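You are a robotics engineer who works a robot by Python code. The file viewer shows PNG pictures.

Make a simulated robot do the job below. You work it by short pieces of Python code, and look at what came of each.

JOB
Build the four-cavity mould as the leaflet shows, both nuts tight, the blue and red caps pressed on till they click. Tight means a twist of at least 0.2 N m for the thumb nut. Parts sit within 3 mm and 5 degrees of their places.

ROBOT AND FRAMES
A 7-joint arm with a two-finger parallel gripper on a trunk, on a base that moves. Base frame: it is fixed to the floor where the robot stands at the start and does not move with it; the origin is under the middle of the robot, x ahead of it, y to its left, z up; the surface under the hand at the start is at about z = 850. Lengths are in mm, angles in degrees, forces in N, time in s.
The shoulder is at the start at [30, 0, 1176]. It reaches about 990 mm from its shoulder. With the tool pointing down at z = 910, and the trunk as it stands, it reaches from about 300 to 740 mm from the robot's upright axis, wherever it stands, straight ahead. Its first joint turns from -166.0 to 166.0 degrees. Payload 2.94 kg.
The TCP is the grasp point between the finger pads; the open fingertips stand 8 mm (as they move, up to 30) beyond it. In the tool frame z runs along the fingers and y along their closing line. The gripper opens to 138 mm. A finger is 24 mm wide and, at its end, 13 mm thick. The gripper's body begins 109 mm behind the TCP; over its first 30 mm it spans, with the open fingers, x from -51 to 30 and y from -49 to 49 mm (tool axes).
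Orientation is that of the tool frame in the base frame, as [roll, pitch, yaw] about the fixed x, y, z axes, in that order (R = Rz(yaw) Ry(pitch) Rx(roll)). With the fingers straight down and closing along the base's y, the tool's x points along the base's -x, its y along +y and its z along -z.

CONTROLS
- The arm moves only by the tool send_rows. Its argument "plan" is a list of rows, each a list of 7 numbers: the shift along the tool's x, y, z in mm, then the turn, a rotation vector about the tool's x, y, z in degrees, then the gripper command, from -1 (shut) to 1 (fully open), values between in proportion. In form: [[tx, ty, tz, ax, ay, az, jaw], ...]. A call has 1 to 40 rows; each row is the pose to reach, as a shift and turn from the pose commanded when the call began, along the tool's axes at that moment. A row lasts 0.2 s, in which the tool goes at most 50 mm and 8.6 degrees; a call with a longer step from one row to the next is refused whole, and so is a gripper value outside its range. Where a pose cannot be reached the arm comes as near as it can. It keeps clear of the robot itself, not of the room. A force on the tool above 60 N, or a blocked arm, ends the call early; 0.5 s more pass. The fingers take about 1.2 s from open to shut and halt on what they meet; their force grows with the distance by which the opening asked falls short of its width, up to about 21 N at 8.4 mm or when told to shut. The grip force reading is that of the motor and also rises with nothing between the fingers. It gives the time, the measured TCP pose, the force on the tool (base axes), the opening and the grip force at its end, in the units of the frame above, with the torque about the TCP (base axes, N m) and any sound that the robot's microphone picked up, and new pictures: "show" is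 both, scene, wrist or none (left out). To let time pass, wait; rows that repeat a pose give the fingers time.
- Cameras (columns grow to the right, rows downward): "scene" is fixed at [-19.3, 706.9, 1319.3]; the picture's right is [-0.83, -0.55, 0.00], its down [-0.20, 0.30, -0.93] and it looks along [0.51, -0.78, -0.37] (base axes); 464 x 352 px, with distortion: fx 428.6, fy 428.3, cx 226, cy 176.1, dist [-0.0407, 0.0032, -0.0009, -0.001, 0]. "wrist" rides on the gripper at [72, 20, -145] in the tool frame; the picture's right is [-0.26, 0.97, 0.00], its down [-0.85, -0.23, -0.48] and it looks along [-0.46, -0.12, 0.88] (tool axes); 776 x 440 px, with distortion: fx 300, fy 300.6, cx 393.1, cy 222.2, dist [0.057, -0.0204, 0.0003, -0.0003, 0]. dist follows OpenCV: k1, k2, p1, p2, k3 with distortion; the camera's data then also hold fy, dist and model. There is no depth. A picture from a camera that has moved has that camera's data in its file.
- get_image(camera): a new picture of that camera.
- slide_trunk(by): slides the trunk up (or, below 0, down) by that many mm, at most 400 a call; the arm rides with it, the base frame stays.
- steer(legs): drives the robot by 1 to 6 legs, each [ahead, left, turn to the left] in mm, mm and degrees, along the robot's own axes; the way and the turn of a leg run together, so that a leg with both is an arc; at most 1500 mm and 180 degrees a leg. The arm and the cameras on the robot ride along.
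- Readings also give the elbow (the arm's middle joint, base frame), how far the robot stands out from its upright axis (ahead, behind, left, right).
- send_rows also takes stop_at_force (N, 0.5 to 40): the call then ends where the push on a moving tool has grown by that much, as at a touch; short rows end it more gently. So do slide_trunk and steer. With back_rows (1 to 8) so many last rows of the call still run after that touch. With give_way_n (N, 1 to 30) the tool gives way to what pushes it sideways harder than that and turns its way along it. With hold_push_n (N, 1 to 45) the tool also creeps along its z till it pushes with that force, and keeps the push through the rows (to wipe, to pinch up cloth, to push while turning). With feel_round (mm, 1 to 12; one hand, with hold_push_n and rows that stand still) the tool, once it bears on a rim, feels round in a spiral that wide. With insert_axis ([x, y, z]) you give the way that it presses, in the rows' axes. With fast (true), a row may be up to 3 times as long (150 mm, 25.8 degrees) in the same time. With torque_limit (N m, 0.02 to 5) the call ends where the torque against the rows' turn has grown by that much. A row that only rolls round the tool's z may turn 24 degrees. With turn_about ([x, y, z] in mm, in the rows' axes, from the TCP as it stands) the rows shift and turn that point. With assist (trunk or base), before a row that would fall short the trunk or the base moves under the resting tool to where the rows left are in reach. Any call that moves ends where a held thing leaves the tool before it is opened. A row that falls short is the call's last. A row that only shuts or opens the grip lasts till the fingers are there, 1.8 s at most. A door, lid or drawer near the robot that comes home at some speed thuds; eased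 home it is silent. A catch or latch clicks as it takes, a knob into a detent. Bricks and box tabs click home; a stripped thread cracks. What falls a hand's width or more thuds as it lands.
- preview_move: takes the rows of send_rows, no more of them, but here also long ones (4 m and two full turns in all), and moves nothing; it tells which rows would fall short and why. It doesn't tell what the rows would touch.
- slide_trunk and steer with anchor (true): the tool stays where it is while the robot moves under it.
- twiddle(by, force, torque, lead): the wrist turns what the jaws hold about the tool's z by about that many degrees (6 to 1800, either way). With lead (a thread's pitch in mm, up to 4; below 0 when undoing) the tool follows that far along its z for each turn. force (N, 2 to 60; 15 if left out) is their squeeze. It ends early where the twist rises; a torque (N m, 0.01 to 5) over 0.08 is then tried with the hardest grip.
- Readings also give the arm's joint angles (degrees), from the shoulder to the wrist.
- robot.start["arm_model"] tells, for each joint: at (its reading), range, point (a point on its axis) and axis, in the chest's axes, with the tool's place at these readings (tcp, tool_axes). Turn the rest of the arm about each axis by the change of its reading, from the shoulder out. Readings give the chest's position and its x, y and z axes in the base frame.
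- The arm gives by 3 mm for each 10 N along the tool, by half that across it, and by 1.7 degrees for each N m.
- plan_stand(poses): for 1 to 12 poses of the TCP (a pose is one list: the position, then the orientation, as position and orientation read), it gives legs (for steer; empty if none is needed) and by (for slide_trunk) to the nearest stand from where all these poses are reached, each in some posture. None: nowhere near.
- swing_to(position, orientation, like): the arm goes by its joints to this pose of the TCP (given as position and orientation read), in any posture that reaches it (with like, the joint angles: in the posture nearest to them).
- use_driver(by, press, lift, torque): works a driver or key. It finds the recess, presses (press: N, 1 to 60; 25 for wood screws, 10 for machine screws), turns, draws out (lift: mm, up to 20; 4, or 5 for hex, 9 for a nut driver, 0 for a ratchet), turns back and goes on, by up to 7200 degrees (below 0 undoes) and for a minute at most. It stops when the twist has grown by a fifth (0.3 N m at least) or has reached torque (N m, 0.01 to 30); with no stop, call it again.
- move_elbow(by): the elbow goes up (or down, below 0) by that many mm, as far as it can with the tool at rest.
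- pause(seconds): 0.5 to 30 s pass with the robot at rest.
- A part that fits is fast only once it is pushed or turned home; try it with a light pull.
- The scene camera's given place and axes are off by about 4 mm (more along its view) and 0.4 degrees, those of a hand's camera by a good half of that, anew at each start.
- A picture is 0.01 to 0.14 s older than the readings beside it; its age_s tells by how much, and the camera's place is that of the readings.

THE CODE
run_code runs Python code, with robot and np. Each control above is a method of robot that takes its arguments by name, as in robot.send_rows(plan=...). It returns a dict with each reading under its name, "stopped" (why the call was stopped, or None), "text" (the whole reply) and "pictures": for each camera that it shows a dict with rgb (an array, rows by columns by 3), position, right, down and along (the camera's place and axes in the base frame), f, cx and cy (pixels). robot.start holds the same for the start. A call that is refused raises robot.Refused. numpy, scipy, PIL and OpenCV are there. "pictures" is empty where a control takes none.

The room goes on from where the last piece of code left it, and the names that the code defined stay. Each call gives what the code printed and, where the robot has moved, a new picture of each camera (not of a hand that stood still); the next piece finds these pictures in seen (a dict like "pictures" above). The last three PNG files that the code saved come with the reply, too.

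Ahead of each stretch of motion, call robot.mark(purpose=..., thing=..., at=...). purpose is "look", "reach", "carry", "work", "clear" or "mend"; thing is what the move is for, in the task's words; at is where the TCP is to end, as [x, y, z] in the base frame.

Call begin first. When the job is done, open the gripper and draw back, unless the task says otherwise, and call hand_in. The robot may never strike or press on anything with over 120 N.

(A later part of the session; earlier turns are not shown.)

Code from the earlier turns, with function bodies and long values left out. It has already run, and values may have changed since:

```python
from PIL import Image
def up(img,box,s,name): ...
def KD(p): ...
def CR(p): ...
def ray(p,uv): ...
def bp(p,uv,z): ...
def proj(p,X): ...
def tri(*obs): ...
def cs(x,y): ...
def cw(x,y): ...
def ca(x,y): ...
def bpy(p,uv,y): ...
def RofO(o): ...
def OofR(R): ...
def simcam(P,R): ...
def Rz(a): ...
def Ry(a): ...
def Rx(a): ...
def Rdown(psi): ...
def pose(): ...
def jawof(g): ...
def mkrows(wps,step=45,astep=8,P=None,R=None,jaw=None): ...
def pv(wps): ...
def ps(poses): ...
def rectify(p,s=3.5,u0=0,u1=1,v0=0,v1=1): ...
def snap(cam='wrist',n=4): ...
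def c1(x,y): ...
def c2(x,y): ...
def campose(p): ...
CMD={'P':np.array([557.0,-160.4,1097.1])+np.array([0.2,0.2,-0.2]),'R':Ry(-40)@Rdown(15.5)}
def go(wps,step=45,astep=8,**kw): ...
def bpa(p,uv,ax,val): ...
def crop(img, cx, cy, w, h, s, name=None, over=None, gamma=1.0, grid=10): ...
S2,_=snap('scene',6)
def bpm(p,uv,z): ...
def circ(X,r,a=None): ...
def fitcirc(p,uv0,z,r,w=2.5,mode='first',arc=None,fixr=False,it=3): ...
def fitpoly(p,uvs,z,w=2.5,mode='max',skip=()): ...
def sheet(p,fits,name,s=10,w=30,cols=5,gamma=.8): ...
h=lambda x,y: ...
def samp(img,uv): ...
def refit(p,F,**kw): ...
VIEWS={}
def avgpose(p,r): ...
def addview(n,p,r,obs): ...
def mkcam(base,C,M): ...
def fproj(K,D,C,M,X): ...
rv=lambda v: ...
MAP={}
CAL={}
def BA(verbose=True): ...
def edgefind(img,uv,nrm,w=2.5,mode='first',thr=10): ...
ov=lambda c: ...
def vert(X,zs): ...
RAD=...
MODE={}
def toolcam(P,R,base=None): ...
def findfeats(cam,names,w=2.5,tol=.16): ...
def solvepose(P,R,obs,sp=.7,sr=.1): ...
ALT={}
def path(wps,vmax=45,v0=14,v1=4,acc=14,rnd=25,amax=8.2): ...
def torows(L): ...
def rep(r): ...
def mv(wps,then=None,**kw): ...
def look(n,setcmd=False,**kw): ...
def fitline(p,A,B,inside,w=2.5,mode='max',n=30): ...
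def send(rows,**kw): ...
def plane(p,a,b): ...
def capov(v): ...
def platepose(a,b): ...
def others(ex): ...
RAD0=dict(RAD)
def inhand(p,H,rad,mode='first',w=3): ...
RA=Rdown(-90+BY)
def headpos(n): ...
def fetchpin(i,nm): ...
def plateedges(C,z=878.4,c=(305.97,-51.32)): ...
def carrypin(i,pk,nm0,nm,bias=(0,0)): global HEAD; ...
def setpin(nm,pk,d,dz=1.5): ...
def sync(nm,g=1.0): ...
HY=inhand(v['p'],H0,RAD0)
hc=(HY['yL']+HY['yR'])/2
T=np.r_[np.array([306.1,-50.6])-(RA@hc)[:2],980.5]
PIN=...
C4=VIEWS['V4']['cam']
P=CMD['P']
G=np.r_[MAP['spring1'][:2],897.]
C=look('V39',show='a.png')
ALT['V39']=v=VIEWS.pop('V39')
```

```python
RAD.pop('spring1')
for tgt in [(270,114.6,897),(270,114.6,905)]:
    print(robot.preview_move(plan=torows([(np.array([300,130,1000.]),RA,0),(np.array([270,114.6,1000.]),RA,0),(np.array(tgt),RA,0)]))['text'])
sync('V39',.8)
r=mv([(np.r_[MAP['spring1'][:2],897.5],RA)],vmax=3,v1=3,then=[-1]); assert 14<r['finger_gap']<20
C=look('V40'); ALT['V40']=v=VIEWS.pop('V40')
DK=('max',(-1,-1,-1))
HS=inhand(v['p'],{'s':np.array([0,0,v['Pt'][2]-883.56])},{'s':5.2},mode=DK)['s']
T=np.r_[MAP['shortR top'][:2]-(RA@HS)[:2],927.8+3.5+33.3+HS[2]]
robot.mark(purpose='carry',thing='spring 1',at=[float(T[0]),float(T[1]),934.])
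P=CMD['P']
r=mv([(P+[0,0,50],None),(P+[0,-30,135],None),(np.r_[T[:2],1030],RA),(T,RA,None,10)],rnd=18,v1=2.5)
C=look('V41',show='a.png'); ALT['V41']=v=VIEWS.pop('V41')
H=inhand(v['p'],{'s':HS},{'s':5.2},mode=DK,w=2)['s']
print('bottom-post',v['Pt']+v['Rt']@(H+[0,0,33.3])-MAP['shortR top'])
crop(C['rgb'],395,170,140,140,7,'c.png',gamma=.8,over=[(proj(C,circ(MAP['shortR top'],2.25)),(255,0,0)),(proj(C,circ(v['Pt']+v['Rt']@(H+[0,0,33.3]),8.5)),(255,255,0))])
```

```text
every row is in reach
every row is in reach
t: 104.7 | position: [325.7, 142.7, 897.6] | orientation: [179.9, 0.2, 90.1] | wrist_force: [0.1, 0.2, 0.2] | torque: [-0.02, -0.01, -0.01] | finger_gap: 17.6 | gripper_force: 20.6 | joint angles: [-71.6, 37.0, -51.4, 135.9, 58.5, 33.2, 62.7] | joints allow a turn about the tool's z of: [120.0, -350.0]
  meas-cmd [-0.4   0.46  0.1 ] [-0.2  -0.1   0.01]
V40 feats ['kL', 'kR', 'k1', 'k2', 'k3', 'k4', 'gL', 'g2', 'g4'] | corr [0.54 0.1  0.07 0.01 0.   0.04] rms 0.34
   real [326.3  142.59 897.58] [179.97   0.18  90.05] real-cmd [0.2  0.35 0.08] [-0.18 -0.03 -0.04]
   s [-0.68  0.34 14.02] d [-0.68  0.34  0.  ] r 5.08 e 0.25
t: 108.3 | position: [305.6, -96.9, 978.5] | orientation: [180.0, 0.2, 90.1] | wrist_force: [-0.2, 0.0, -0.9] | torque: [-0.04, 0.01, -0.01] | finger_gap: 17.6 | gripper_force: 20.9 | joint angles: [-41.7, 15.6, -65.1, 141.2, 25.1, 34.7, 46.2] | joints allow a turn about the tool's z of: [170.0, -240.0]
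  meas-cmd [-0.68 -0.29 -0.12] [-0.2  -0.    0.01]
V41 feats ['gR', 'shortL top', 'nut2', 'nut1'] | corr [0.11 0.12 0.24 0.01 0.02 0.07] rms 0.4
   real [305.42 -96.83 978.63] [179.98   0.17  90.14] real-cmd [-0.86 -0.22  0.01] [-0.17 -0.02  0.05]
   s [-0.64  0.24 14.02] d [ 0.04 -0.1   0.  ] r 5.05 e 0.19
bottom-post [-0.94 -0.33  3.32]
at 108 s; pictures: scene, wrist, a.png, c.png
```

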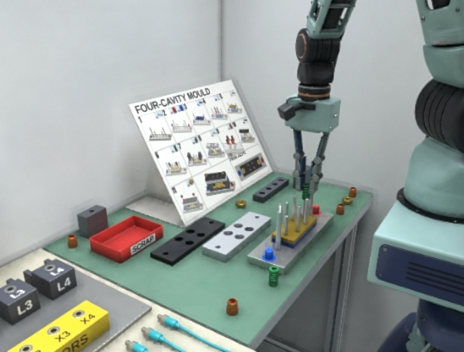

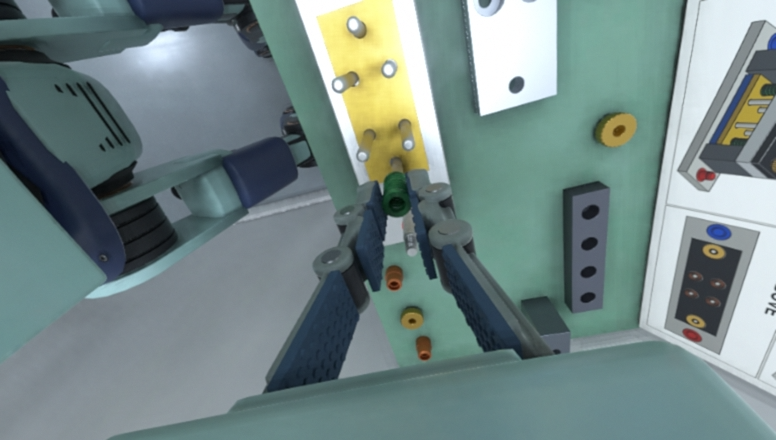

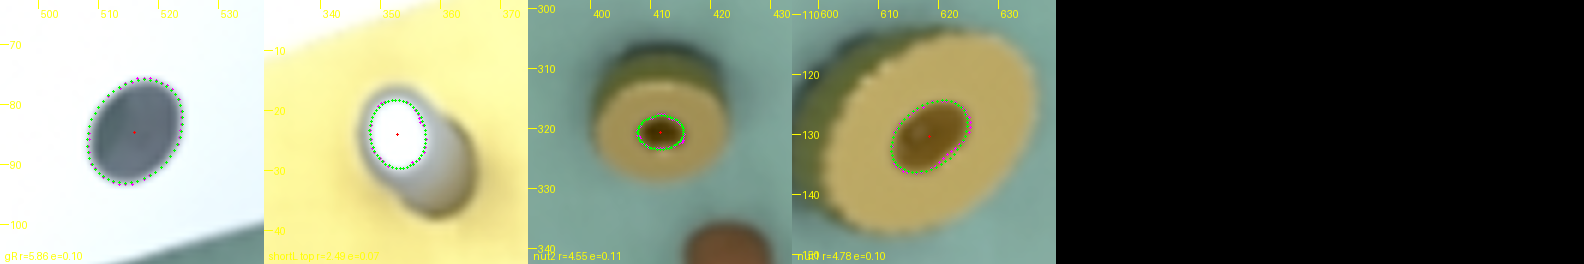

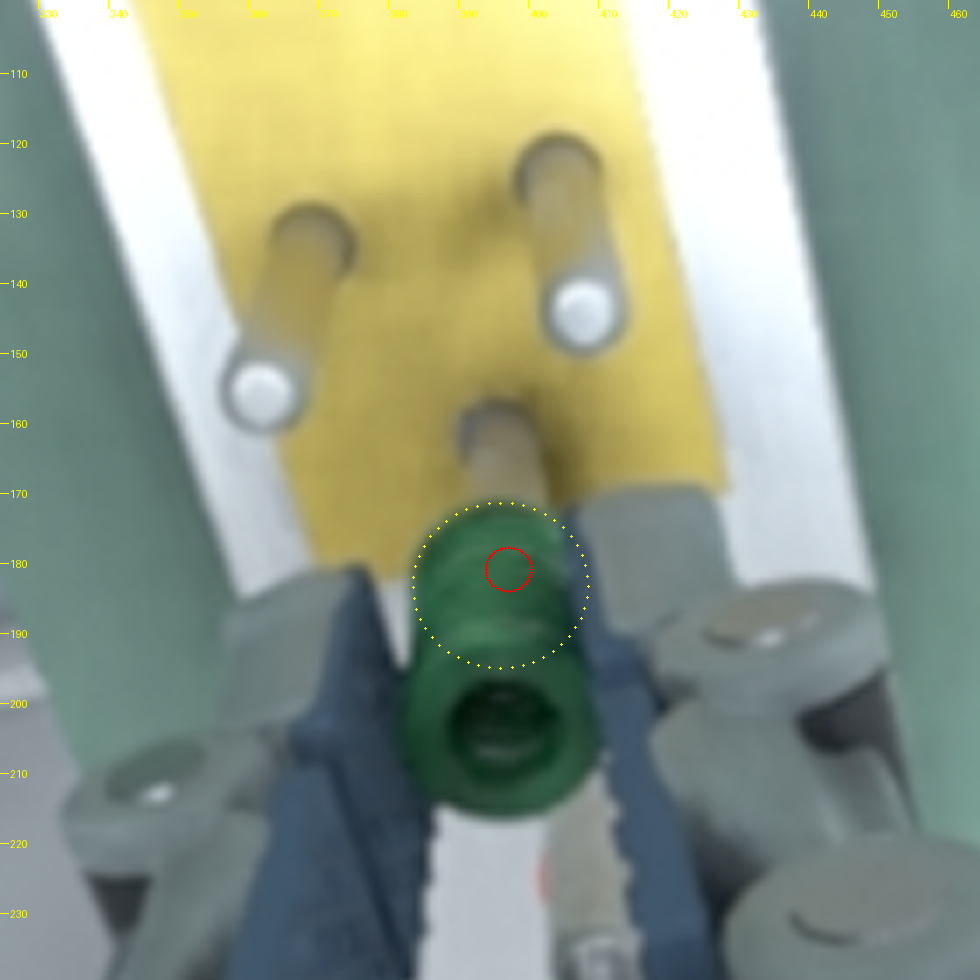

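```python
def slide_on(d,zend,force=5,lead=12):
    P=CMD['P']+[d[0],d[1],0]
    return mv([(P+[0,0,-2],None,None,2),(P+[0,0,-lead],None,None,3.5),(np.r_[P[:2],zend+4],None,None,5),(np.r_[P[:2],zend-5],None,None,2.2)],vmax=5,v0=2,rnd=0,stop_at_force=force)
r=slide_on((.8,.3),933.6)
C=look('V42'); ALT['V42']=v=VIEWS.pop('V42'); print('spring bottom',v['Pt']+v['Rt']@(H+[0,0,33.3]))
```

```text
t: 111.5 | position: [307.2, -97.0, 932.7] | orientation: [179.9, 0.2, 90.1] | wrist_force: [0.5, -0.3, 0.8] | torque: [0.01, 0.01, -0.02] | finger_gap: 17.6 | gripper_force: 20.8 | joint angles: [-27.7, 22.9, -50.7, 142.2, 39.1, 28.3, 33.7] | joints allow a turn about the tool's z of: [170.0, -310.0] | stopped in row 13: the force on the tool changed by as much as was asked; the commanded pose now lies on the row's line, as far along as the tool got
  meas-cmd [ 0.12 -0.69 -0.01] [-0.2  -0.1   0.01]
V42 feats ['gR', 'shortL top', 'nut2'] | corr [-0.66 -0.36  0.21  0.    0.01  0.03] rms 0.51
   real [307.22 -96.91 933.4 ] [179.9    0.19  90.11] real-cmd [ 0.14 -0.61  0.7 ] [-0.19 -0.1   0.02]
spring bottom [307.54 -97.71 886.09]
at 111 s; pictures: scene, wrist
```

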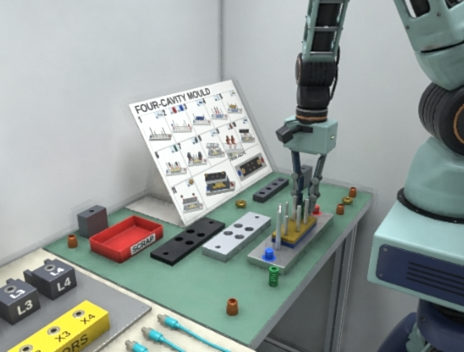

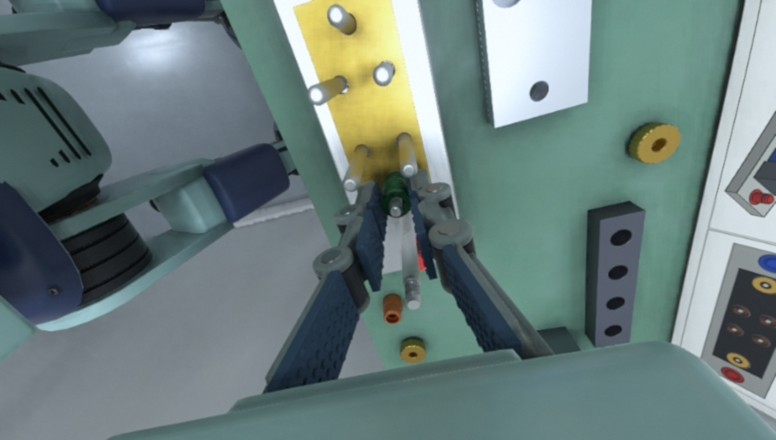

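```python
sync('V42',.7)
robot.mark(purpose='clear',thing='spring 1',at=[307,-95,1005])
send([[0,0,0,0,0,0,jawof(29)]]); P=CMD['P']
G=np.r_[MAP['spring2'][:2],897.5]
W=[(P+[0,0,45],None),(P+[2,8,84],None),((300,60,1015),RA,jawof(31)),(G+[0,0,95],RA),(G+[0,0,50],RA),(G,RA,None,12)]
t=robot.preview_move(plan=torows(path(W,rnd=14,v1=3)))['text']; print(t)
if t.startswith('every'):
    robot.mark(purpose='reach',thing='spring 2',at=list(map(float,G)))
    r=mv(W,rnd=14,v1=3)
    C=look('V43',show='a.png'); ALT['V43']=v=VIEWS.pop('V43')
    print(v['Rt'].T@(MAP['spring2']-v['Pt']))
    crop(C['rgb'],395,190,120,100,9,'c.png',gamma=.8,over=[(proj(C,circ(MAP['spring2'],5.2)),(255,0,0))])
```

```text
t: 112.0 | position: [307.2, -97.0, 932.7] | orientation: [179.9, 0.2, 90.1] | wrist_force: [-0.2, -0.4, -0.7] | mean force: [0.06, -0.41, 0.15] | torque: [-0.01, 0.03, 0.02] | finger_gap: 28.9 | gripper_force: 0.1 | joint angles: [-27.7, 22.9, -50.7, 142.2, 39.1, 28.3, 33.7] | joints allow a turn about the tool's z of: [170.0, -310.0]
  meas-cmd [ 0.02 -0.27 -0.5 ] [-0.2  -0.1   0.01]
every row is in reach
t: 115.6 | position: [270.5, 114.1, 894.8] | orientation: [-179.8, 0.3, 90.1] | wrist_force: [-0.6, 0.7, 0.8] | torque: [-0.01, 0.02, 0.01] | finger_gap: 30.9 | gripper_force: 0.2 | joint angles: [-52.1, 23.2, -27.9, 146.8, 39.7, 16.5, 77.4] | joints allow a turn about the tool's z of: [0.0, 0.0]
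  meas-cmd [ 0.43 -0.46 -2.7 ] [-0.3   0.2   0.01]
V43 feats ['kR', 'k3', 'gL', 'g1', 'g2', 'g3', 'g4', 'spring2'] | corr [ 0.02  0.51  0.79 -0.02  0.02 -0.02] rms 0.36
   real [270.08 114.75 896.07] [-179.73    0.27   90.07] real-cmd [ 0.02  0.2  -1.43] [-0.27  0.27 -0.02]
[-0.14  0.04 12.51]
at 116 s; pictures: scene, wrist, a.png, c.png
```

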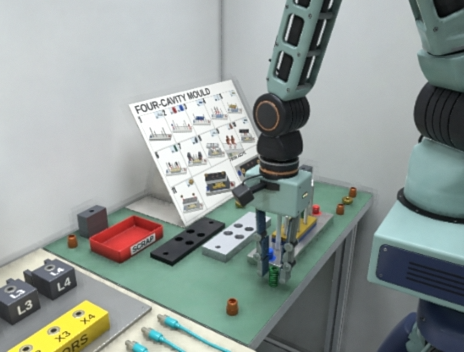

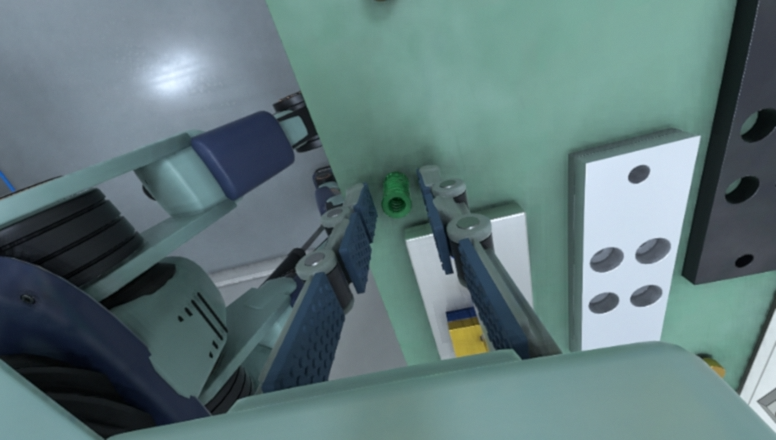

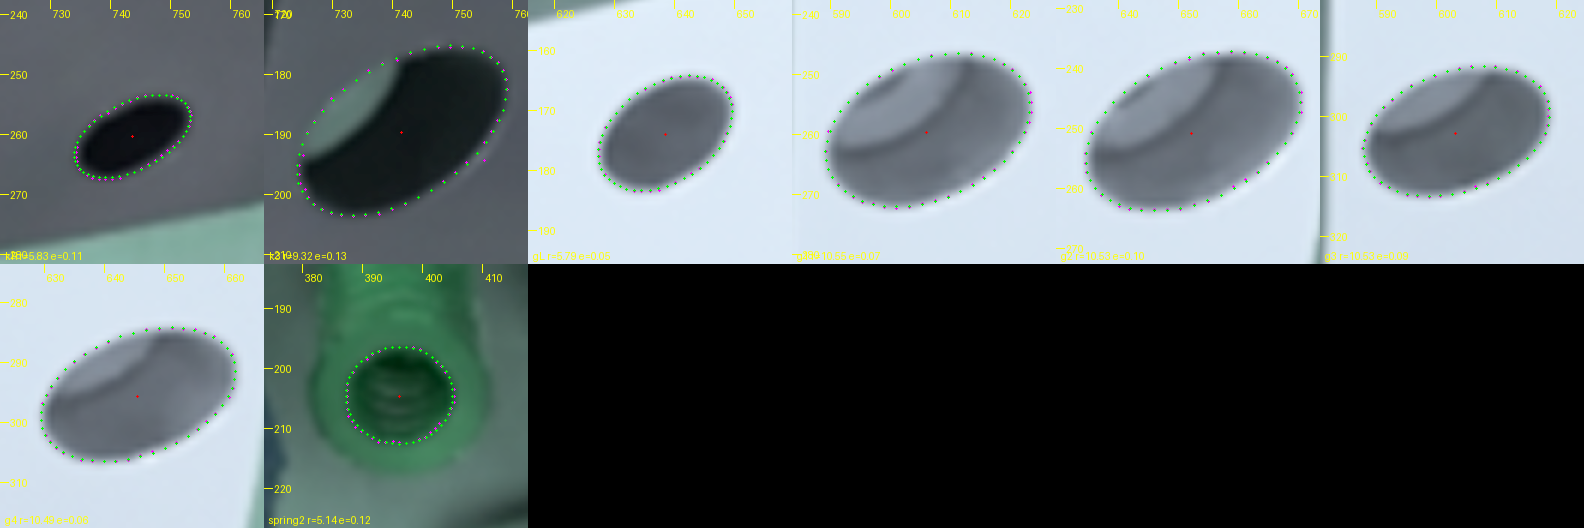

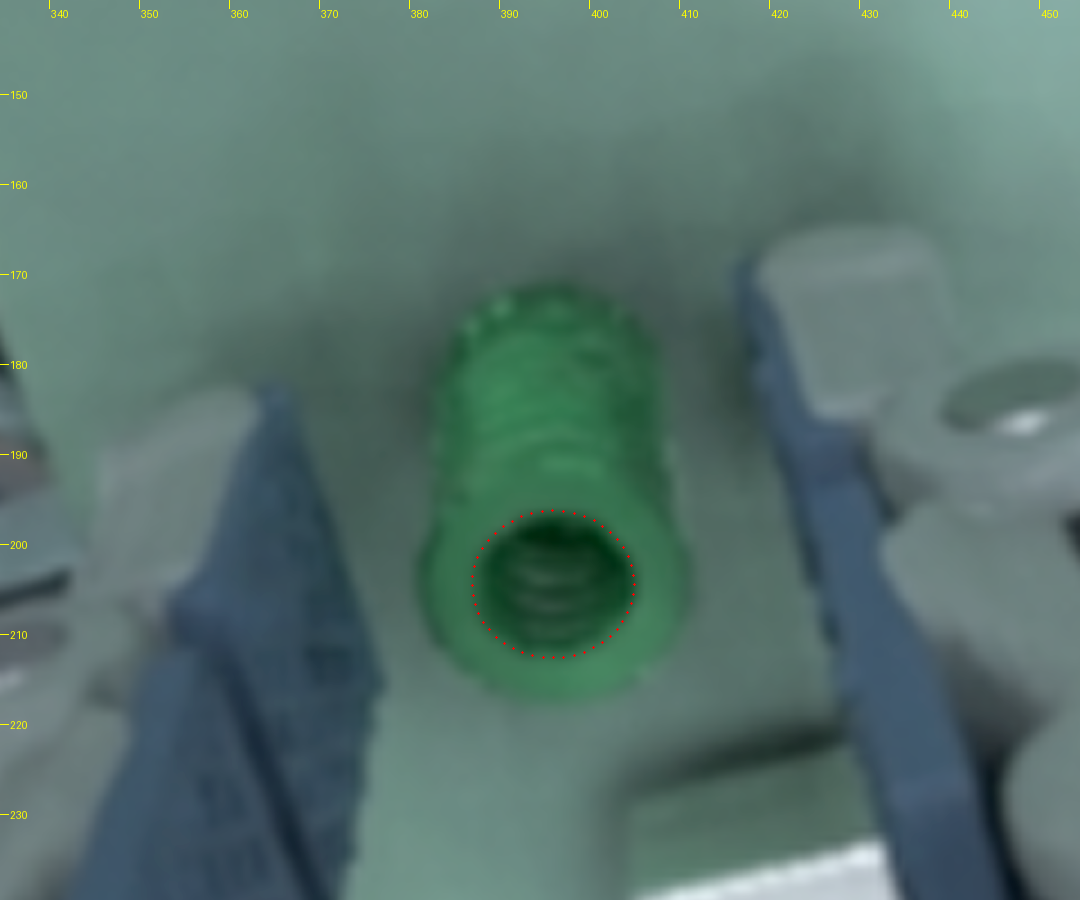

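```python
RAD.pop('spring2'); sync('V43',.5)
r=send([[0,0,0,0,0,0,-1]]); assert 14<r['finger_gap']<20
C=look('V44'); ALT['V44']=v=VIEWS.pop('V44')
HS=inhand(v['p'],{'s':np.array([0,0,v['Pt'][2]-883.56])},{'s':5.2},mode=DK)['s']
T=np.r_[MAP['shortL top'][:2]-(RA@HS)[:2],927.8+3.8+33.3+HS[2]]
robot.mark(purpose='carry',thing='spring 2',at=[float(T[0]),float(T[1]),932.])
P=CMD['P']
W=[(P+[0,0,40],None),(P+[14,-12,135],None),(np.r_[T[:2],1030],RA),(T,RA,None,10)]
t=robot.preview_move(plan=torows(path(W,rnd=18,v1=2.5)))['text']; print(t); assert t.startswith('every')
r=mv(W,rnd=18,v1=2.5)
C=look('V45',show='a.png'); ALT['V45']=v=VIEWS.pop('V45')
H=inhand(v['p'],{'s':HS},{'s':5.2},mode=DK,w=2)['s']
print('bottom-post',v['Pt']+v['Rt']@(H+[0,0,33.3])-MAP['shortL top'])
crop(C['rgb'],395,170,140,140,7,'c.png',gamma=.8,over=[(proj(C,circ(MAP['shortL top'],2.25)),(255,0,0)),(proj(C,circ(v['Pt']+v['Rt']@(H+[0,0,33.3]),8.5)),(255,255,0))])
```

```text
t: 116.6 | position: [270.6, 114.1, 894.8] | orientation: [-179.8, 0.3, 90.1] | wrist_force: [-0.4, 0.3, -0.6] | mean force: [-0.09, -0.14, 0.1] | torque: [0.0, -0.04, 0.01] | finger_gap: 17.6 | gripper_force: 20.5 | joint angles: [-52.1, 23.2, -27.9, 146.8, 39.7, 16.5, 77.4] | joints allow a turn about the tool's z of: [0.0, 0.0]
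  meas-cmd [ 0.53 -0.55 -1.98] [-0.3   0.2   0.01]
V44 feats ['kR', 'k3', 'gL', 'g1', 'g2', 'g3', 'g4'] | corr [ 0.15  0.31  0.54 -0.02  0.02 -0.02] rms 0.3
   real [270.3  114.56 895.81] [-179.73    0.27   90.07] real-cmd [ 0.23 -0.1  -0.97] [-0.27  0.27 -0.03]
   s [-0.2   0.2  12.25] d [-0.2  0.2  0. ] r 5.15 e 0.20
every row is in reach
t: 116.8 | position: [270.6, 114.1, 894.8] | orientation: [-179.8, 0.3, 90.1] | wrist_force: [0.2, -0.1, 0.3] | torque: [0.02, -0.01, 0.01] | finger_gap: 17.6 | gripper_force: 20.3 | joint angles: [-52.1, 23.2, -27.9, 146.8, 39.7, 16.5, 77.4] | out of reach, approached as far as the arm can: row 1 (row 1: joint 4 at its end (1 is at the shoulder); short by 19.0 mm and 0.0 degrees) | joints allow a turn about the tool's z of: [120.0, -360.0]
  meas-cmd [-35.71 119.18 -82.35] [-0.3   0.2   0.01]
V45 feats ['kR', 'k3', 'gL', 'g1', 'g2', 'g3', 'g4'] | corr [ 0.14  0.31  0.54 -0.02  0.01 -0.02] rms 0.3
   real [270.3  114.56 895.81] [-179.73    0.27   90.07] real-cmd [-36.01 119.63 -81.34] [-0.27  0.27 -0.03]
   s [-0.19  0.18 12.25] d [ 0.01 -0.02  0.  ] r 5.13 e 0.18
bottom-post [-36.25 119.43 -77.76]
at 117 s; pictures: scene, wrist, a.png, c.png
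```

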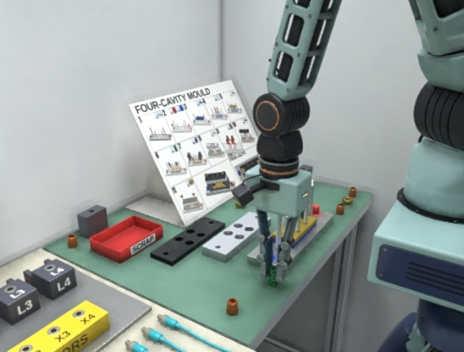

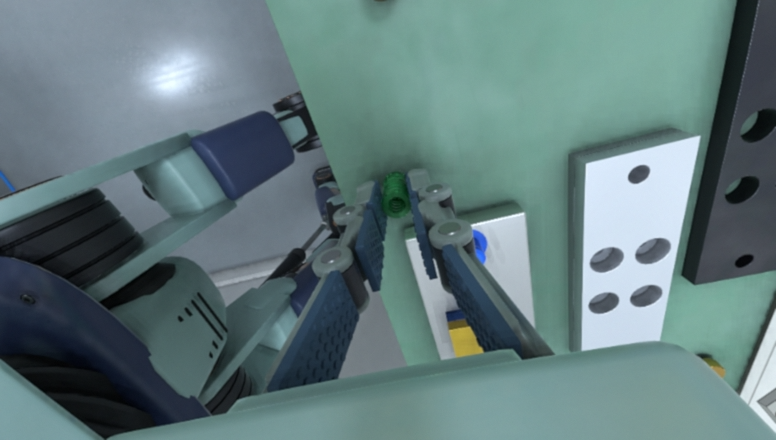

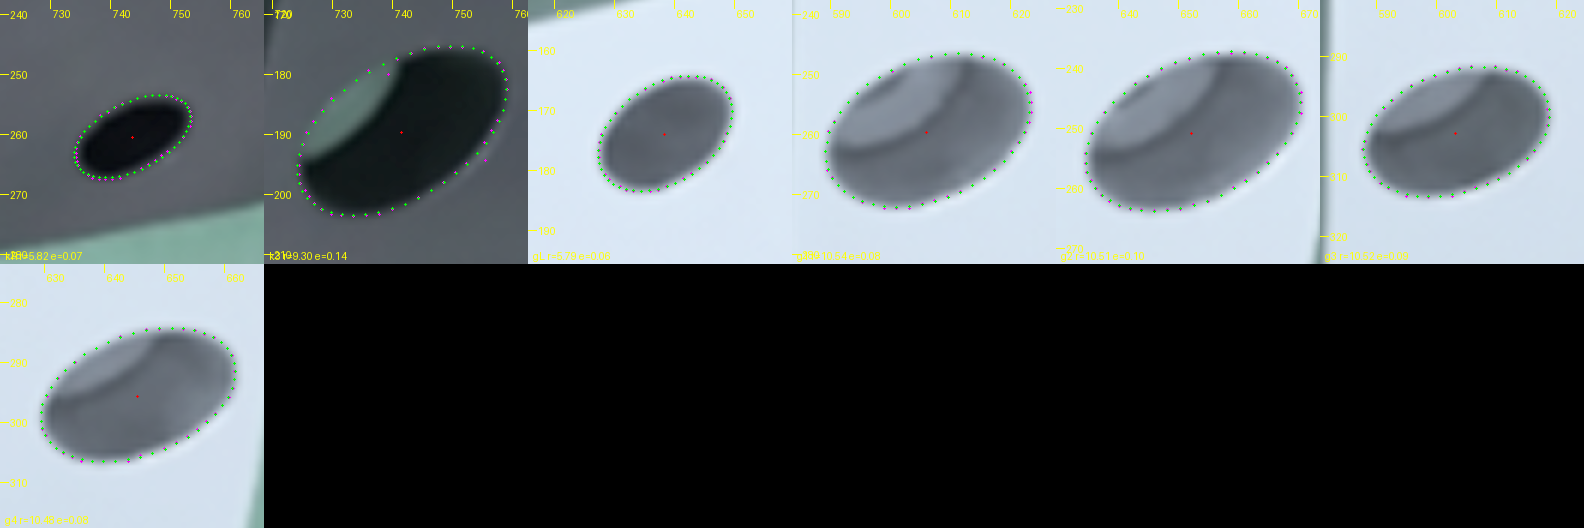

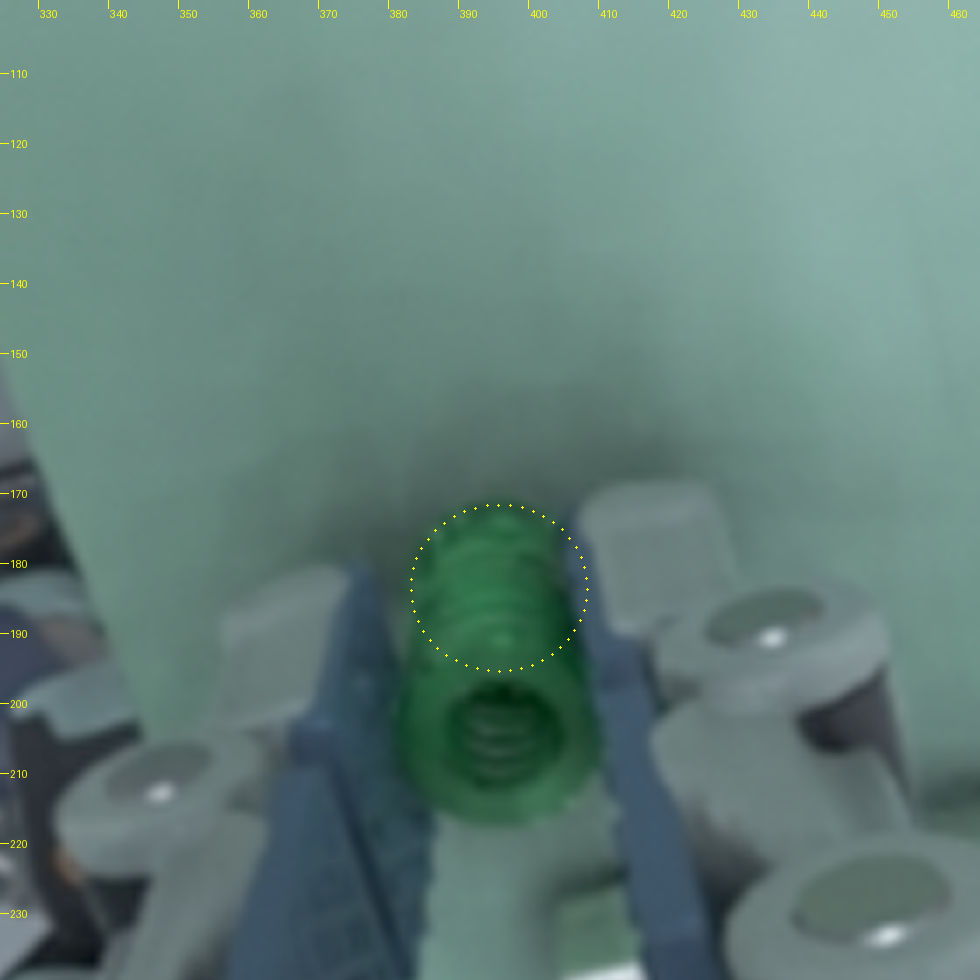

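```python
CMD['P']=ALT['V45']['Pt']+[0,0,.6]; CMD['R']=RA.copy()
_send=send
def send(rows,**kw):
    r=_send(rows,**kw)
    if 'out of reach' in r['text']:
        CMD['P'],CMD['R']=pose(); raise RuntimeError('fell short; CMD reset to reading')
    return r
P=CMD['P']
W=[(P+[7,3,9],None),(P+[20,6,50],None),(P+[36,-12,135],None),(np.r_[T[:2],1030],RA),(T,RA,None,10)]
t=robot.preview_move(plan=torows(path(W,rnd=14,v1=2.5,v0=8)))['text']; print(t); assert t.startswith('every')
r=mv(W,rnd=14,v1=2.5,v0=8)
C=look('V45',show='a.png'); ALT['V45']=v=VIEWS.pop('V45')
H=inhand(v['p'],{'s':HS},{'s':5.2},mode=DK,w=2)['s']
print('bottom-post',v['Pt']+v['Rt']@(H+[0,0,33.3])-MAP['shortL top'])
crop(C['rgb'],395,170,140,140,7,'c.png',gamma=.8,over=[(proj(C,circ(MAP['shortL top'],2.25)),(255,0,0)),(proj(C,circ(v['Pt']+v['Rt']@(H+[0,0,33.3]),8.5)),(255,255,0))])
```

```text
every row is in reach
t: 120.0 | position: [307.9, -3.3, 979.0] | orientation: [-179.7, 0.3, 90.1] | wrist_force: [0.1, -0.6, -0.1] | torque: [0.02, -0.02, 0.02] | finger_gap: 17.6 | gripper_force: 20.9 | joint angles: [-58.8, 11.4, -62.5, 143.2, 18.2, 33.0, 71.2] | joints allow a turn about the tool's z of: [150.0, -260.0]
  meas-cmd [1.59 1.78 1.85] [-0.3   0.3   0.01]
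V45 feats ['kR', 'gR', 'g1', 'g2', 'g3', 'g4', 'longL top'] | corr [ 0.63 -0.73  0.32 -0.04 -0.06  0.  ] rms 0.49
   real [307.55  -4.58 979.3 ] [-179.76    0.25   90.06] real-cmd [1.24 0.5  2.14] [-0.25  0.24 -0.03]
   s [ 0.    0.19 12.25] d [ 0.2  -0.02  0.  ] r 5.08 e 0.16
bottom-post [1.04 0.5  5.72]
at 120 s; pictures: scene, wrist, a.png, c.png
```

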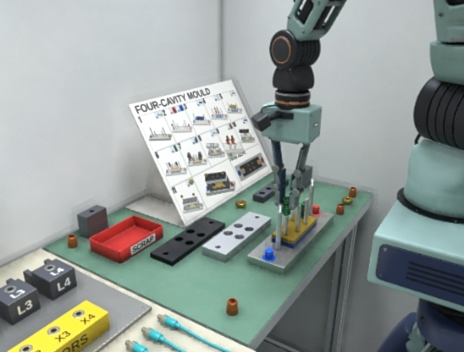

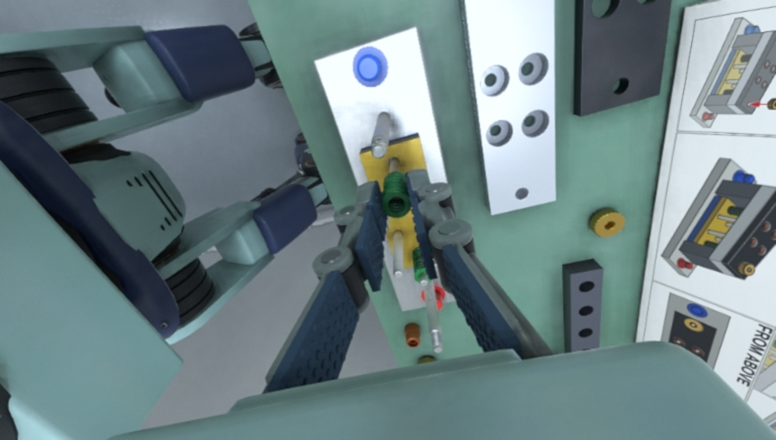

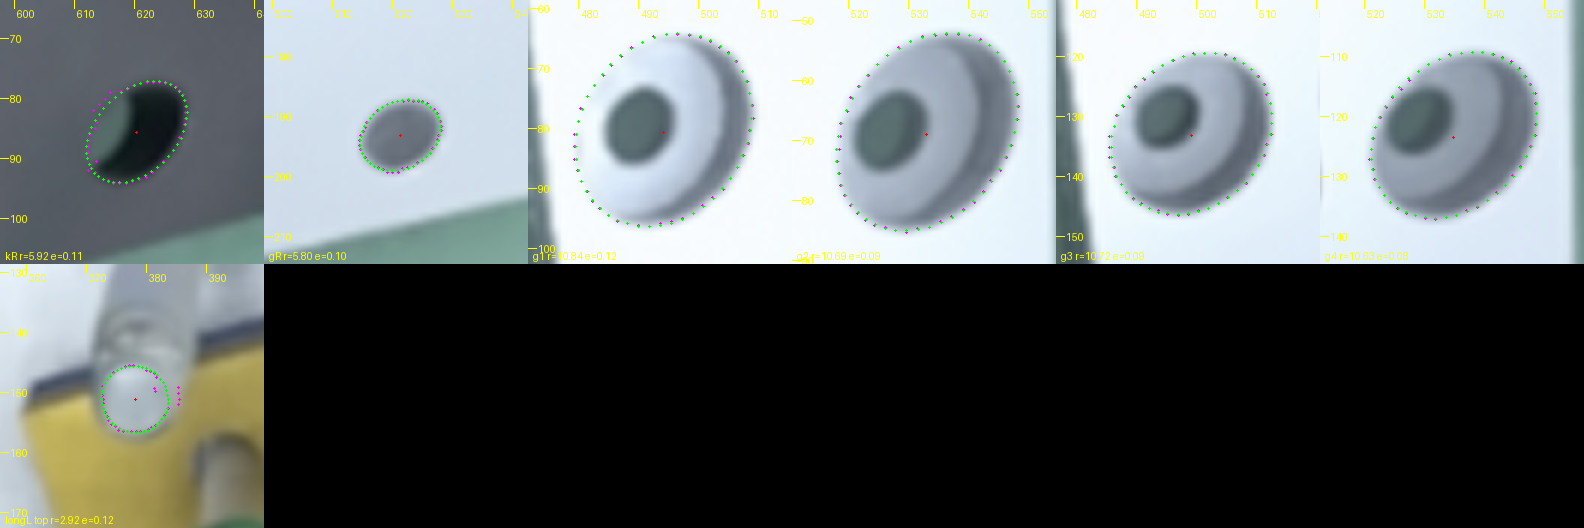

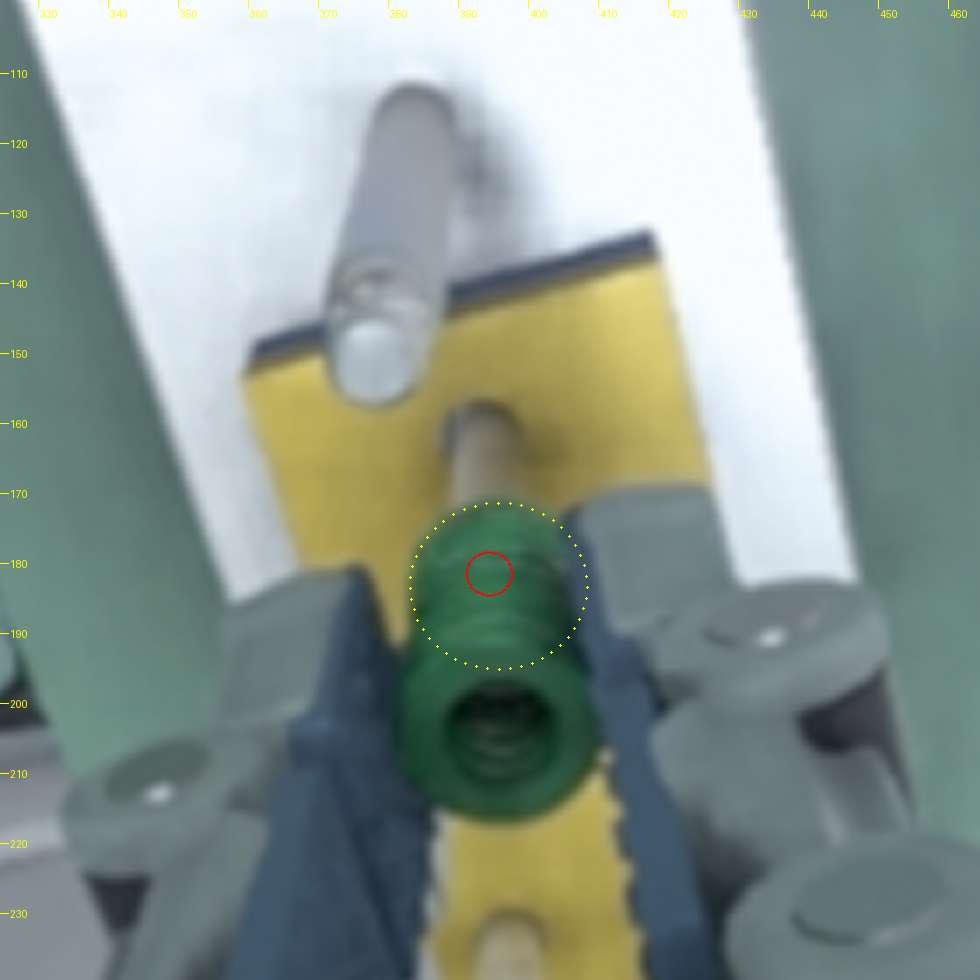

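```python
r=slide_on((-1.0,-.5),930.2,lead=14)
C=look('V46'); ALT['V46']=v=VIEWS.pop('V46'); print('spring bottom',v['Pt']+v['Rt']@(H+[0,0,33.3]))
# block R outline
C31=ALT['V31']['cam']; crop(C31['rgb'],320,125,150,110,8,'a.png',gamma=.7)
C19=VIEWS['V19']['cam']
pb=fitpoly(ALT['V28']['cam'],[(204,124),(300,98),(318,152),(229,171)],MAP['blkR'][2],w=2.5); print(pb['X'],pb['X'].mean(0),MAP['blkR'],np.linalg.norm(np.diff(pb['X'],axis=0),axis=1))
```

```text
t: 123.3 | position: [308.1, -2.8, 931.7] | orientation: [-179.8, 0.3, 90.1] | wrist_force: [-0.8, 0.2, -0.3] | torque: [-0.01, -0.01, 0.01] | finger_gap: 17.6 | gripper_force: 21.2 | joint angles: [-43.7, 20.2, -47.5, 144.8, 35.1, 25.7, 55.5] | joints allow a turn about the tool's z of: [150.0, -330.0] | stopped in row 14: the force on the tool changed by as much as was asked; the commanded pose now lies on the row's line, as far along as the tool got
  meas-cmd [ 2.79  2.78 -0.01] [-0.3   0.2   0.01]
V46 feats ['gR', 'g1', 'g2', 'g3', 'g4'] | corr [-0.53 -1.04  0.43 -0.03 -0.   -0.06] rms 0.26
   real [307.17  -4.58 931.88] [-179.79    0.31   90.05] real-cmd [1.86 1.   0.17] [-0.31  0.21 -0.04]
spring bottom [307.19  -4.82 886.33]
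[[ 399.65 -366.24  902.7 ]
 [ 402.56 -308.57  902.7 ]
 [ 431.66 -309.77  902.7 ]
 [ 429.53 -367.43  902.7 ]] [ 415.85 -338.    902.7 ] [ 415.74 -337.9   902.7 ] [57.74 29.13 57.7 ]
at 123 s; pictures: scene, wrist, a.png
```

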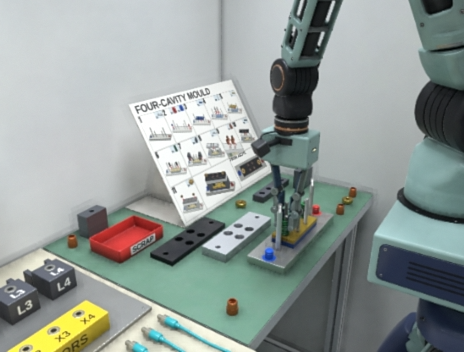

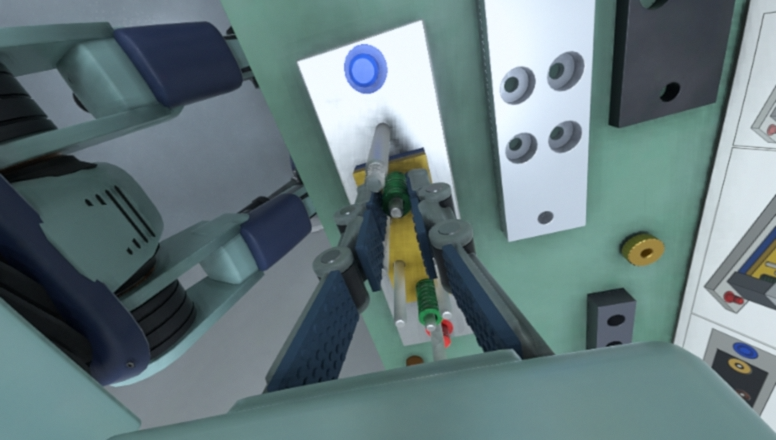

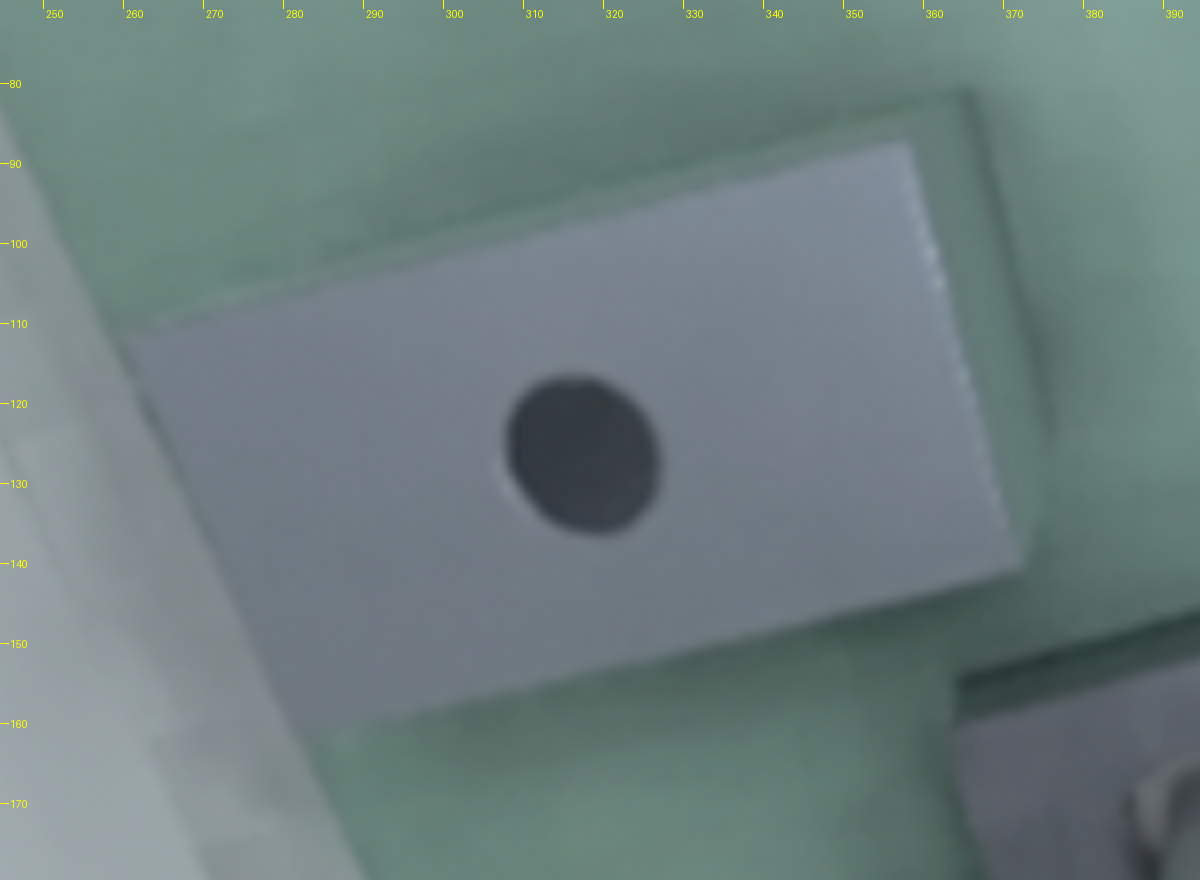

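```python
c31=ALT['V31']['cam']; c36=ALT['V36']['cam']; c34=VIEWS['V34']['cam']; c12=VIEWS['V12']['cam']; c0=VIEWS['W0']['cam']
print('mat edge',bp(c31,(247,88),850.3),bp(c31,(288,172),850.3),bp(c36,(650,270),850.3),bp(c36,(400,345),850.3))
a=crop(c34['rgb'],120,250,240,130,4,gamma=1); b=crop(c12['rgb'],200,195,240,130,4); c=crop(c0['rgb'],335,60,240,130,4); d=crop(c36['rgb'],650,280,240,130,4)
Image.fromarray(np.vstack([np.hstack([a,b]),np.hstack([c,d])])).save('a.png')
CS=CAL['scene']
v=VIEWS['V1']
def toolpts(v,pts): return v['Pt']+np.array(pts,float)@v['Rt'].T
pts=[(13,s*y,z) for s in (1,-1) for y in (20,33,43) for z in (30,-7,-45,-109)]+[(30,s*49,z) for s in (1,-1) for z in (-109,-139,-175)]
crop(S2['rgb'],160,170,100,150,7,'b.png',over=[(proj(CS,toolpts(v,pts)),(255,0,0))])
```

```text
mat edge [ 385.34 -390.45  850.3 ] [ 448.59 -389.62  850.3 ] [ 490.36 -388.3   850.3 ] [ 297.6  -394.94  850.3 ]
at 123 s; pictures: a.png, b.png
```

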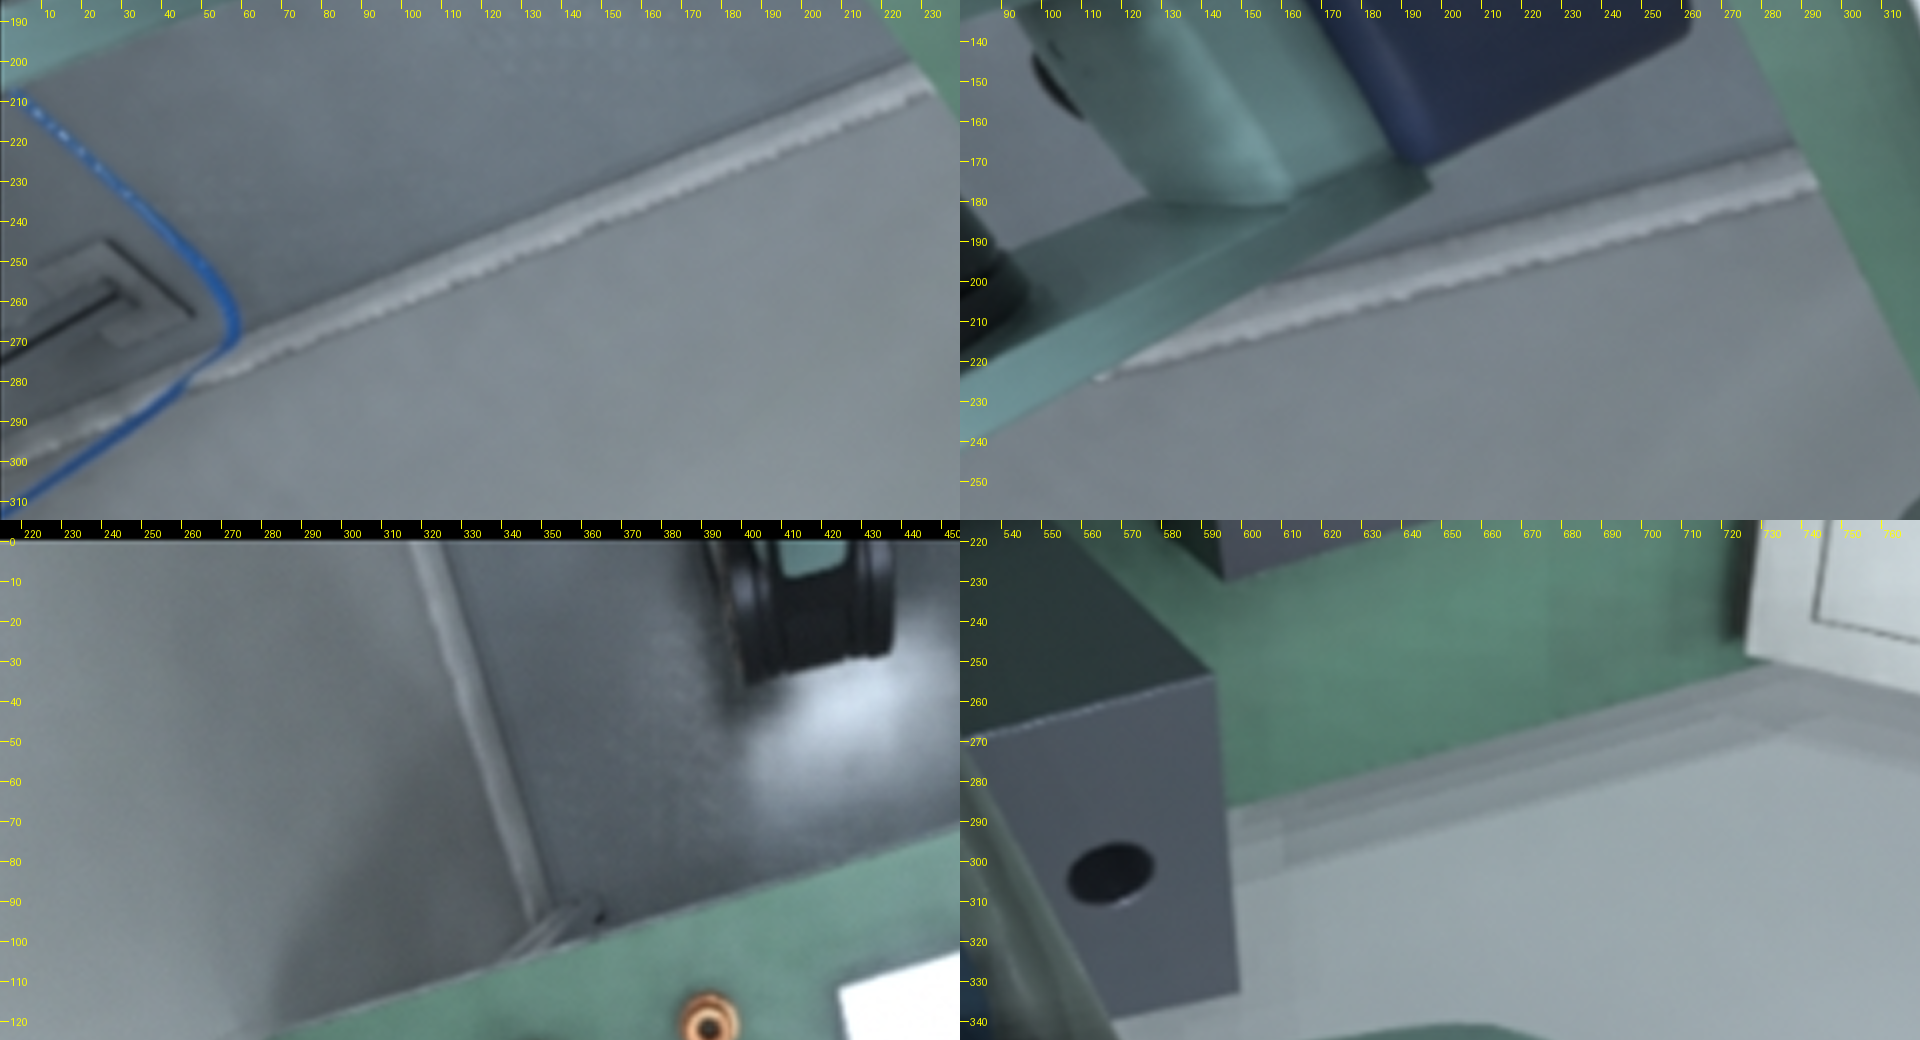

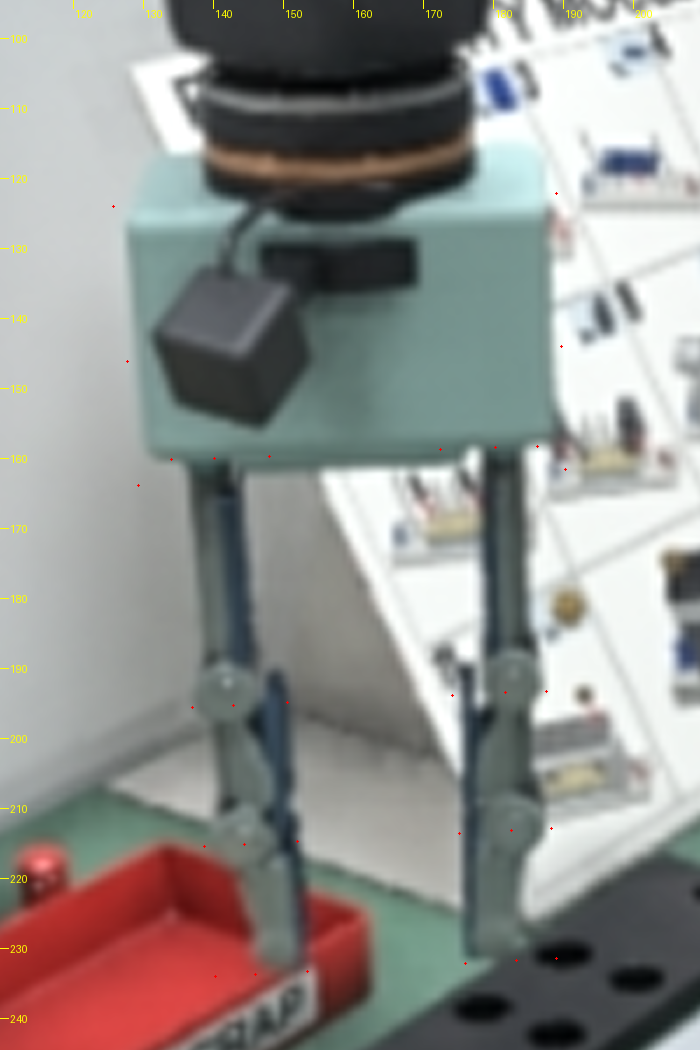

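```python
for nm,c,pts in [('34',c34,[(100,249),(225,200)]),('12',c12,[(160,200),(285,168)]),('0',c0,[(326,3),(352,85)])]:
    print('floor',nm,[bp(c,p,0) for p in pts])
for z in (40,60,80,100):
    print(z,[ [bp(c,p,z)[1].round(1) for p in pts] for c,pts in [(c34,[(70,274.5),(230,208.5)]),(c12,[(130,220),(293,175.5)]),(c0,[(318,3),(345,85)])]])
print('leaflet BR',bp(c36,(726.5,248),853),bp(c12,(678.5,309.5),853))
print('mat corner',bp(c36,(333,361),850.3),bp(c12,(386,362),850.3))
```

```text
floor 34 [array([-972.88, -381.76,    0.  ]), array([-388.22, -389.4 ,    0.  ])]
floor 12 [array([-670.62, -392.01,    0.  ]), array([-158.48, -396.86,    0.  ])]
floor 0 [array([ -27.74, -390.54,    0.  ]), array([ 238.69, -389.13,    0.  ])]
40 [[np.float64(-421.8), np.float64(-416.6)], [np.float64(-424.7), np.float64(-418.7)], [np.float64(-411.1), np.float64(-409.4)]]
60 [[np.float64(-417.3), np.float64(-412.2)], [np.float64(-418.0), np.float64(-412.1)], [np.float64(-407.9), np.float64(-406.2)]]
80 [[np.float64(-412.7), np.float64(-407.8)], [np.float64(-411.3), np.float64(-405.5)], [np.float64(-404.7), np.float64(-403.0)]]
100 [[np.float64(-408.2), np.float64(-403.4)], [np.float64(-404.6), np.float64(-399.0)], [np.float64(-401.5), np.float64(-399.8)]]
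leaflet BR [ 534.51 -384.4   853.  ] [ 535.19 -384.62  853.  ]
mat corner [ 236.25 -390.88  850.3 ] [ 234.01 -393.18  850.3 ]
at 123 s; pictures: none, as the robot has not moved
```

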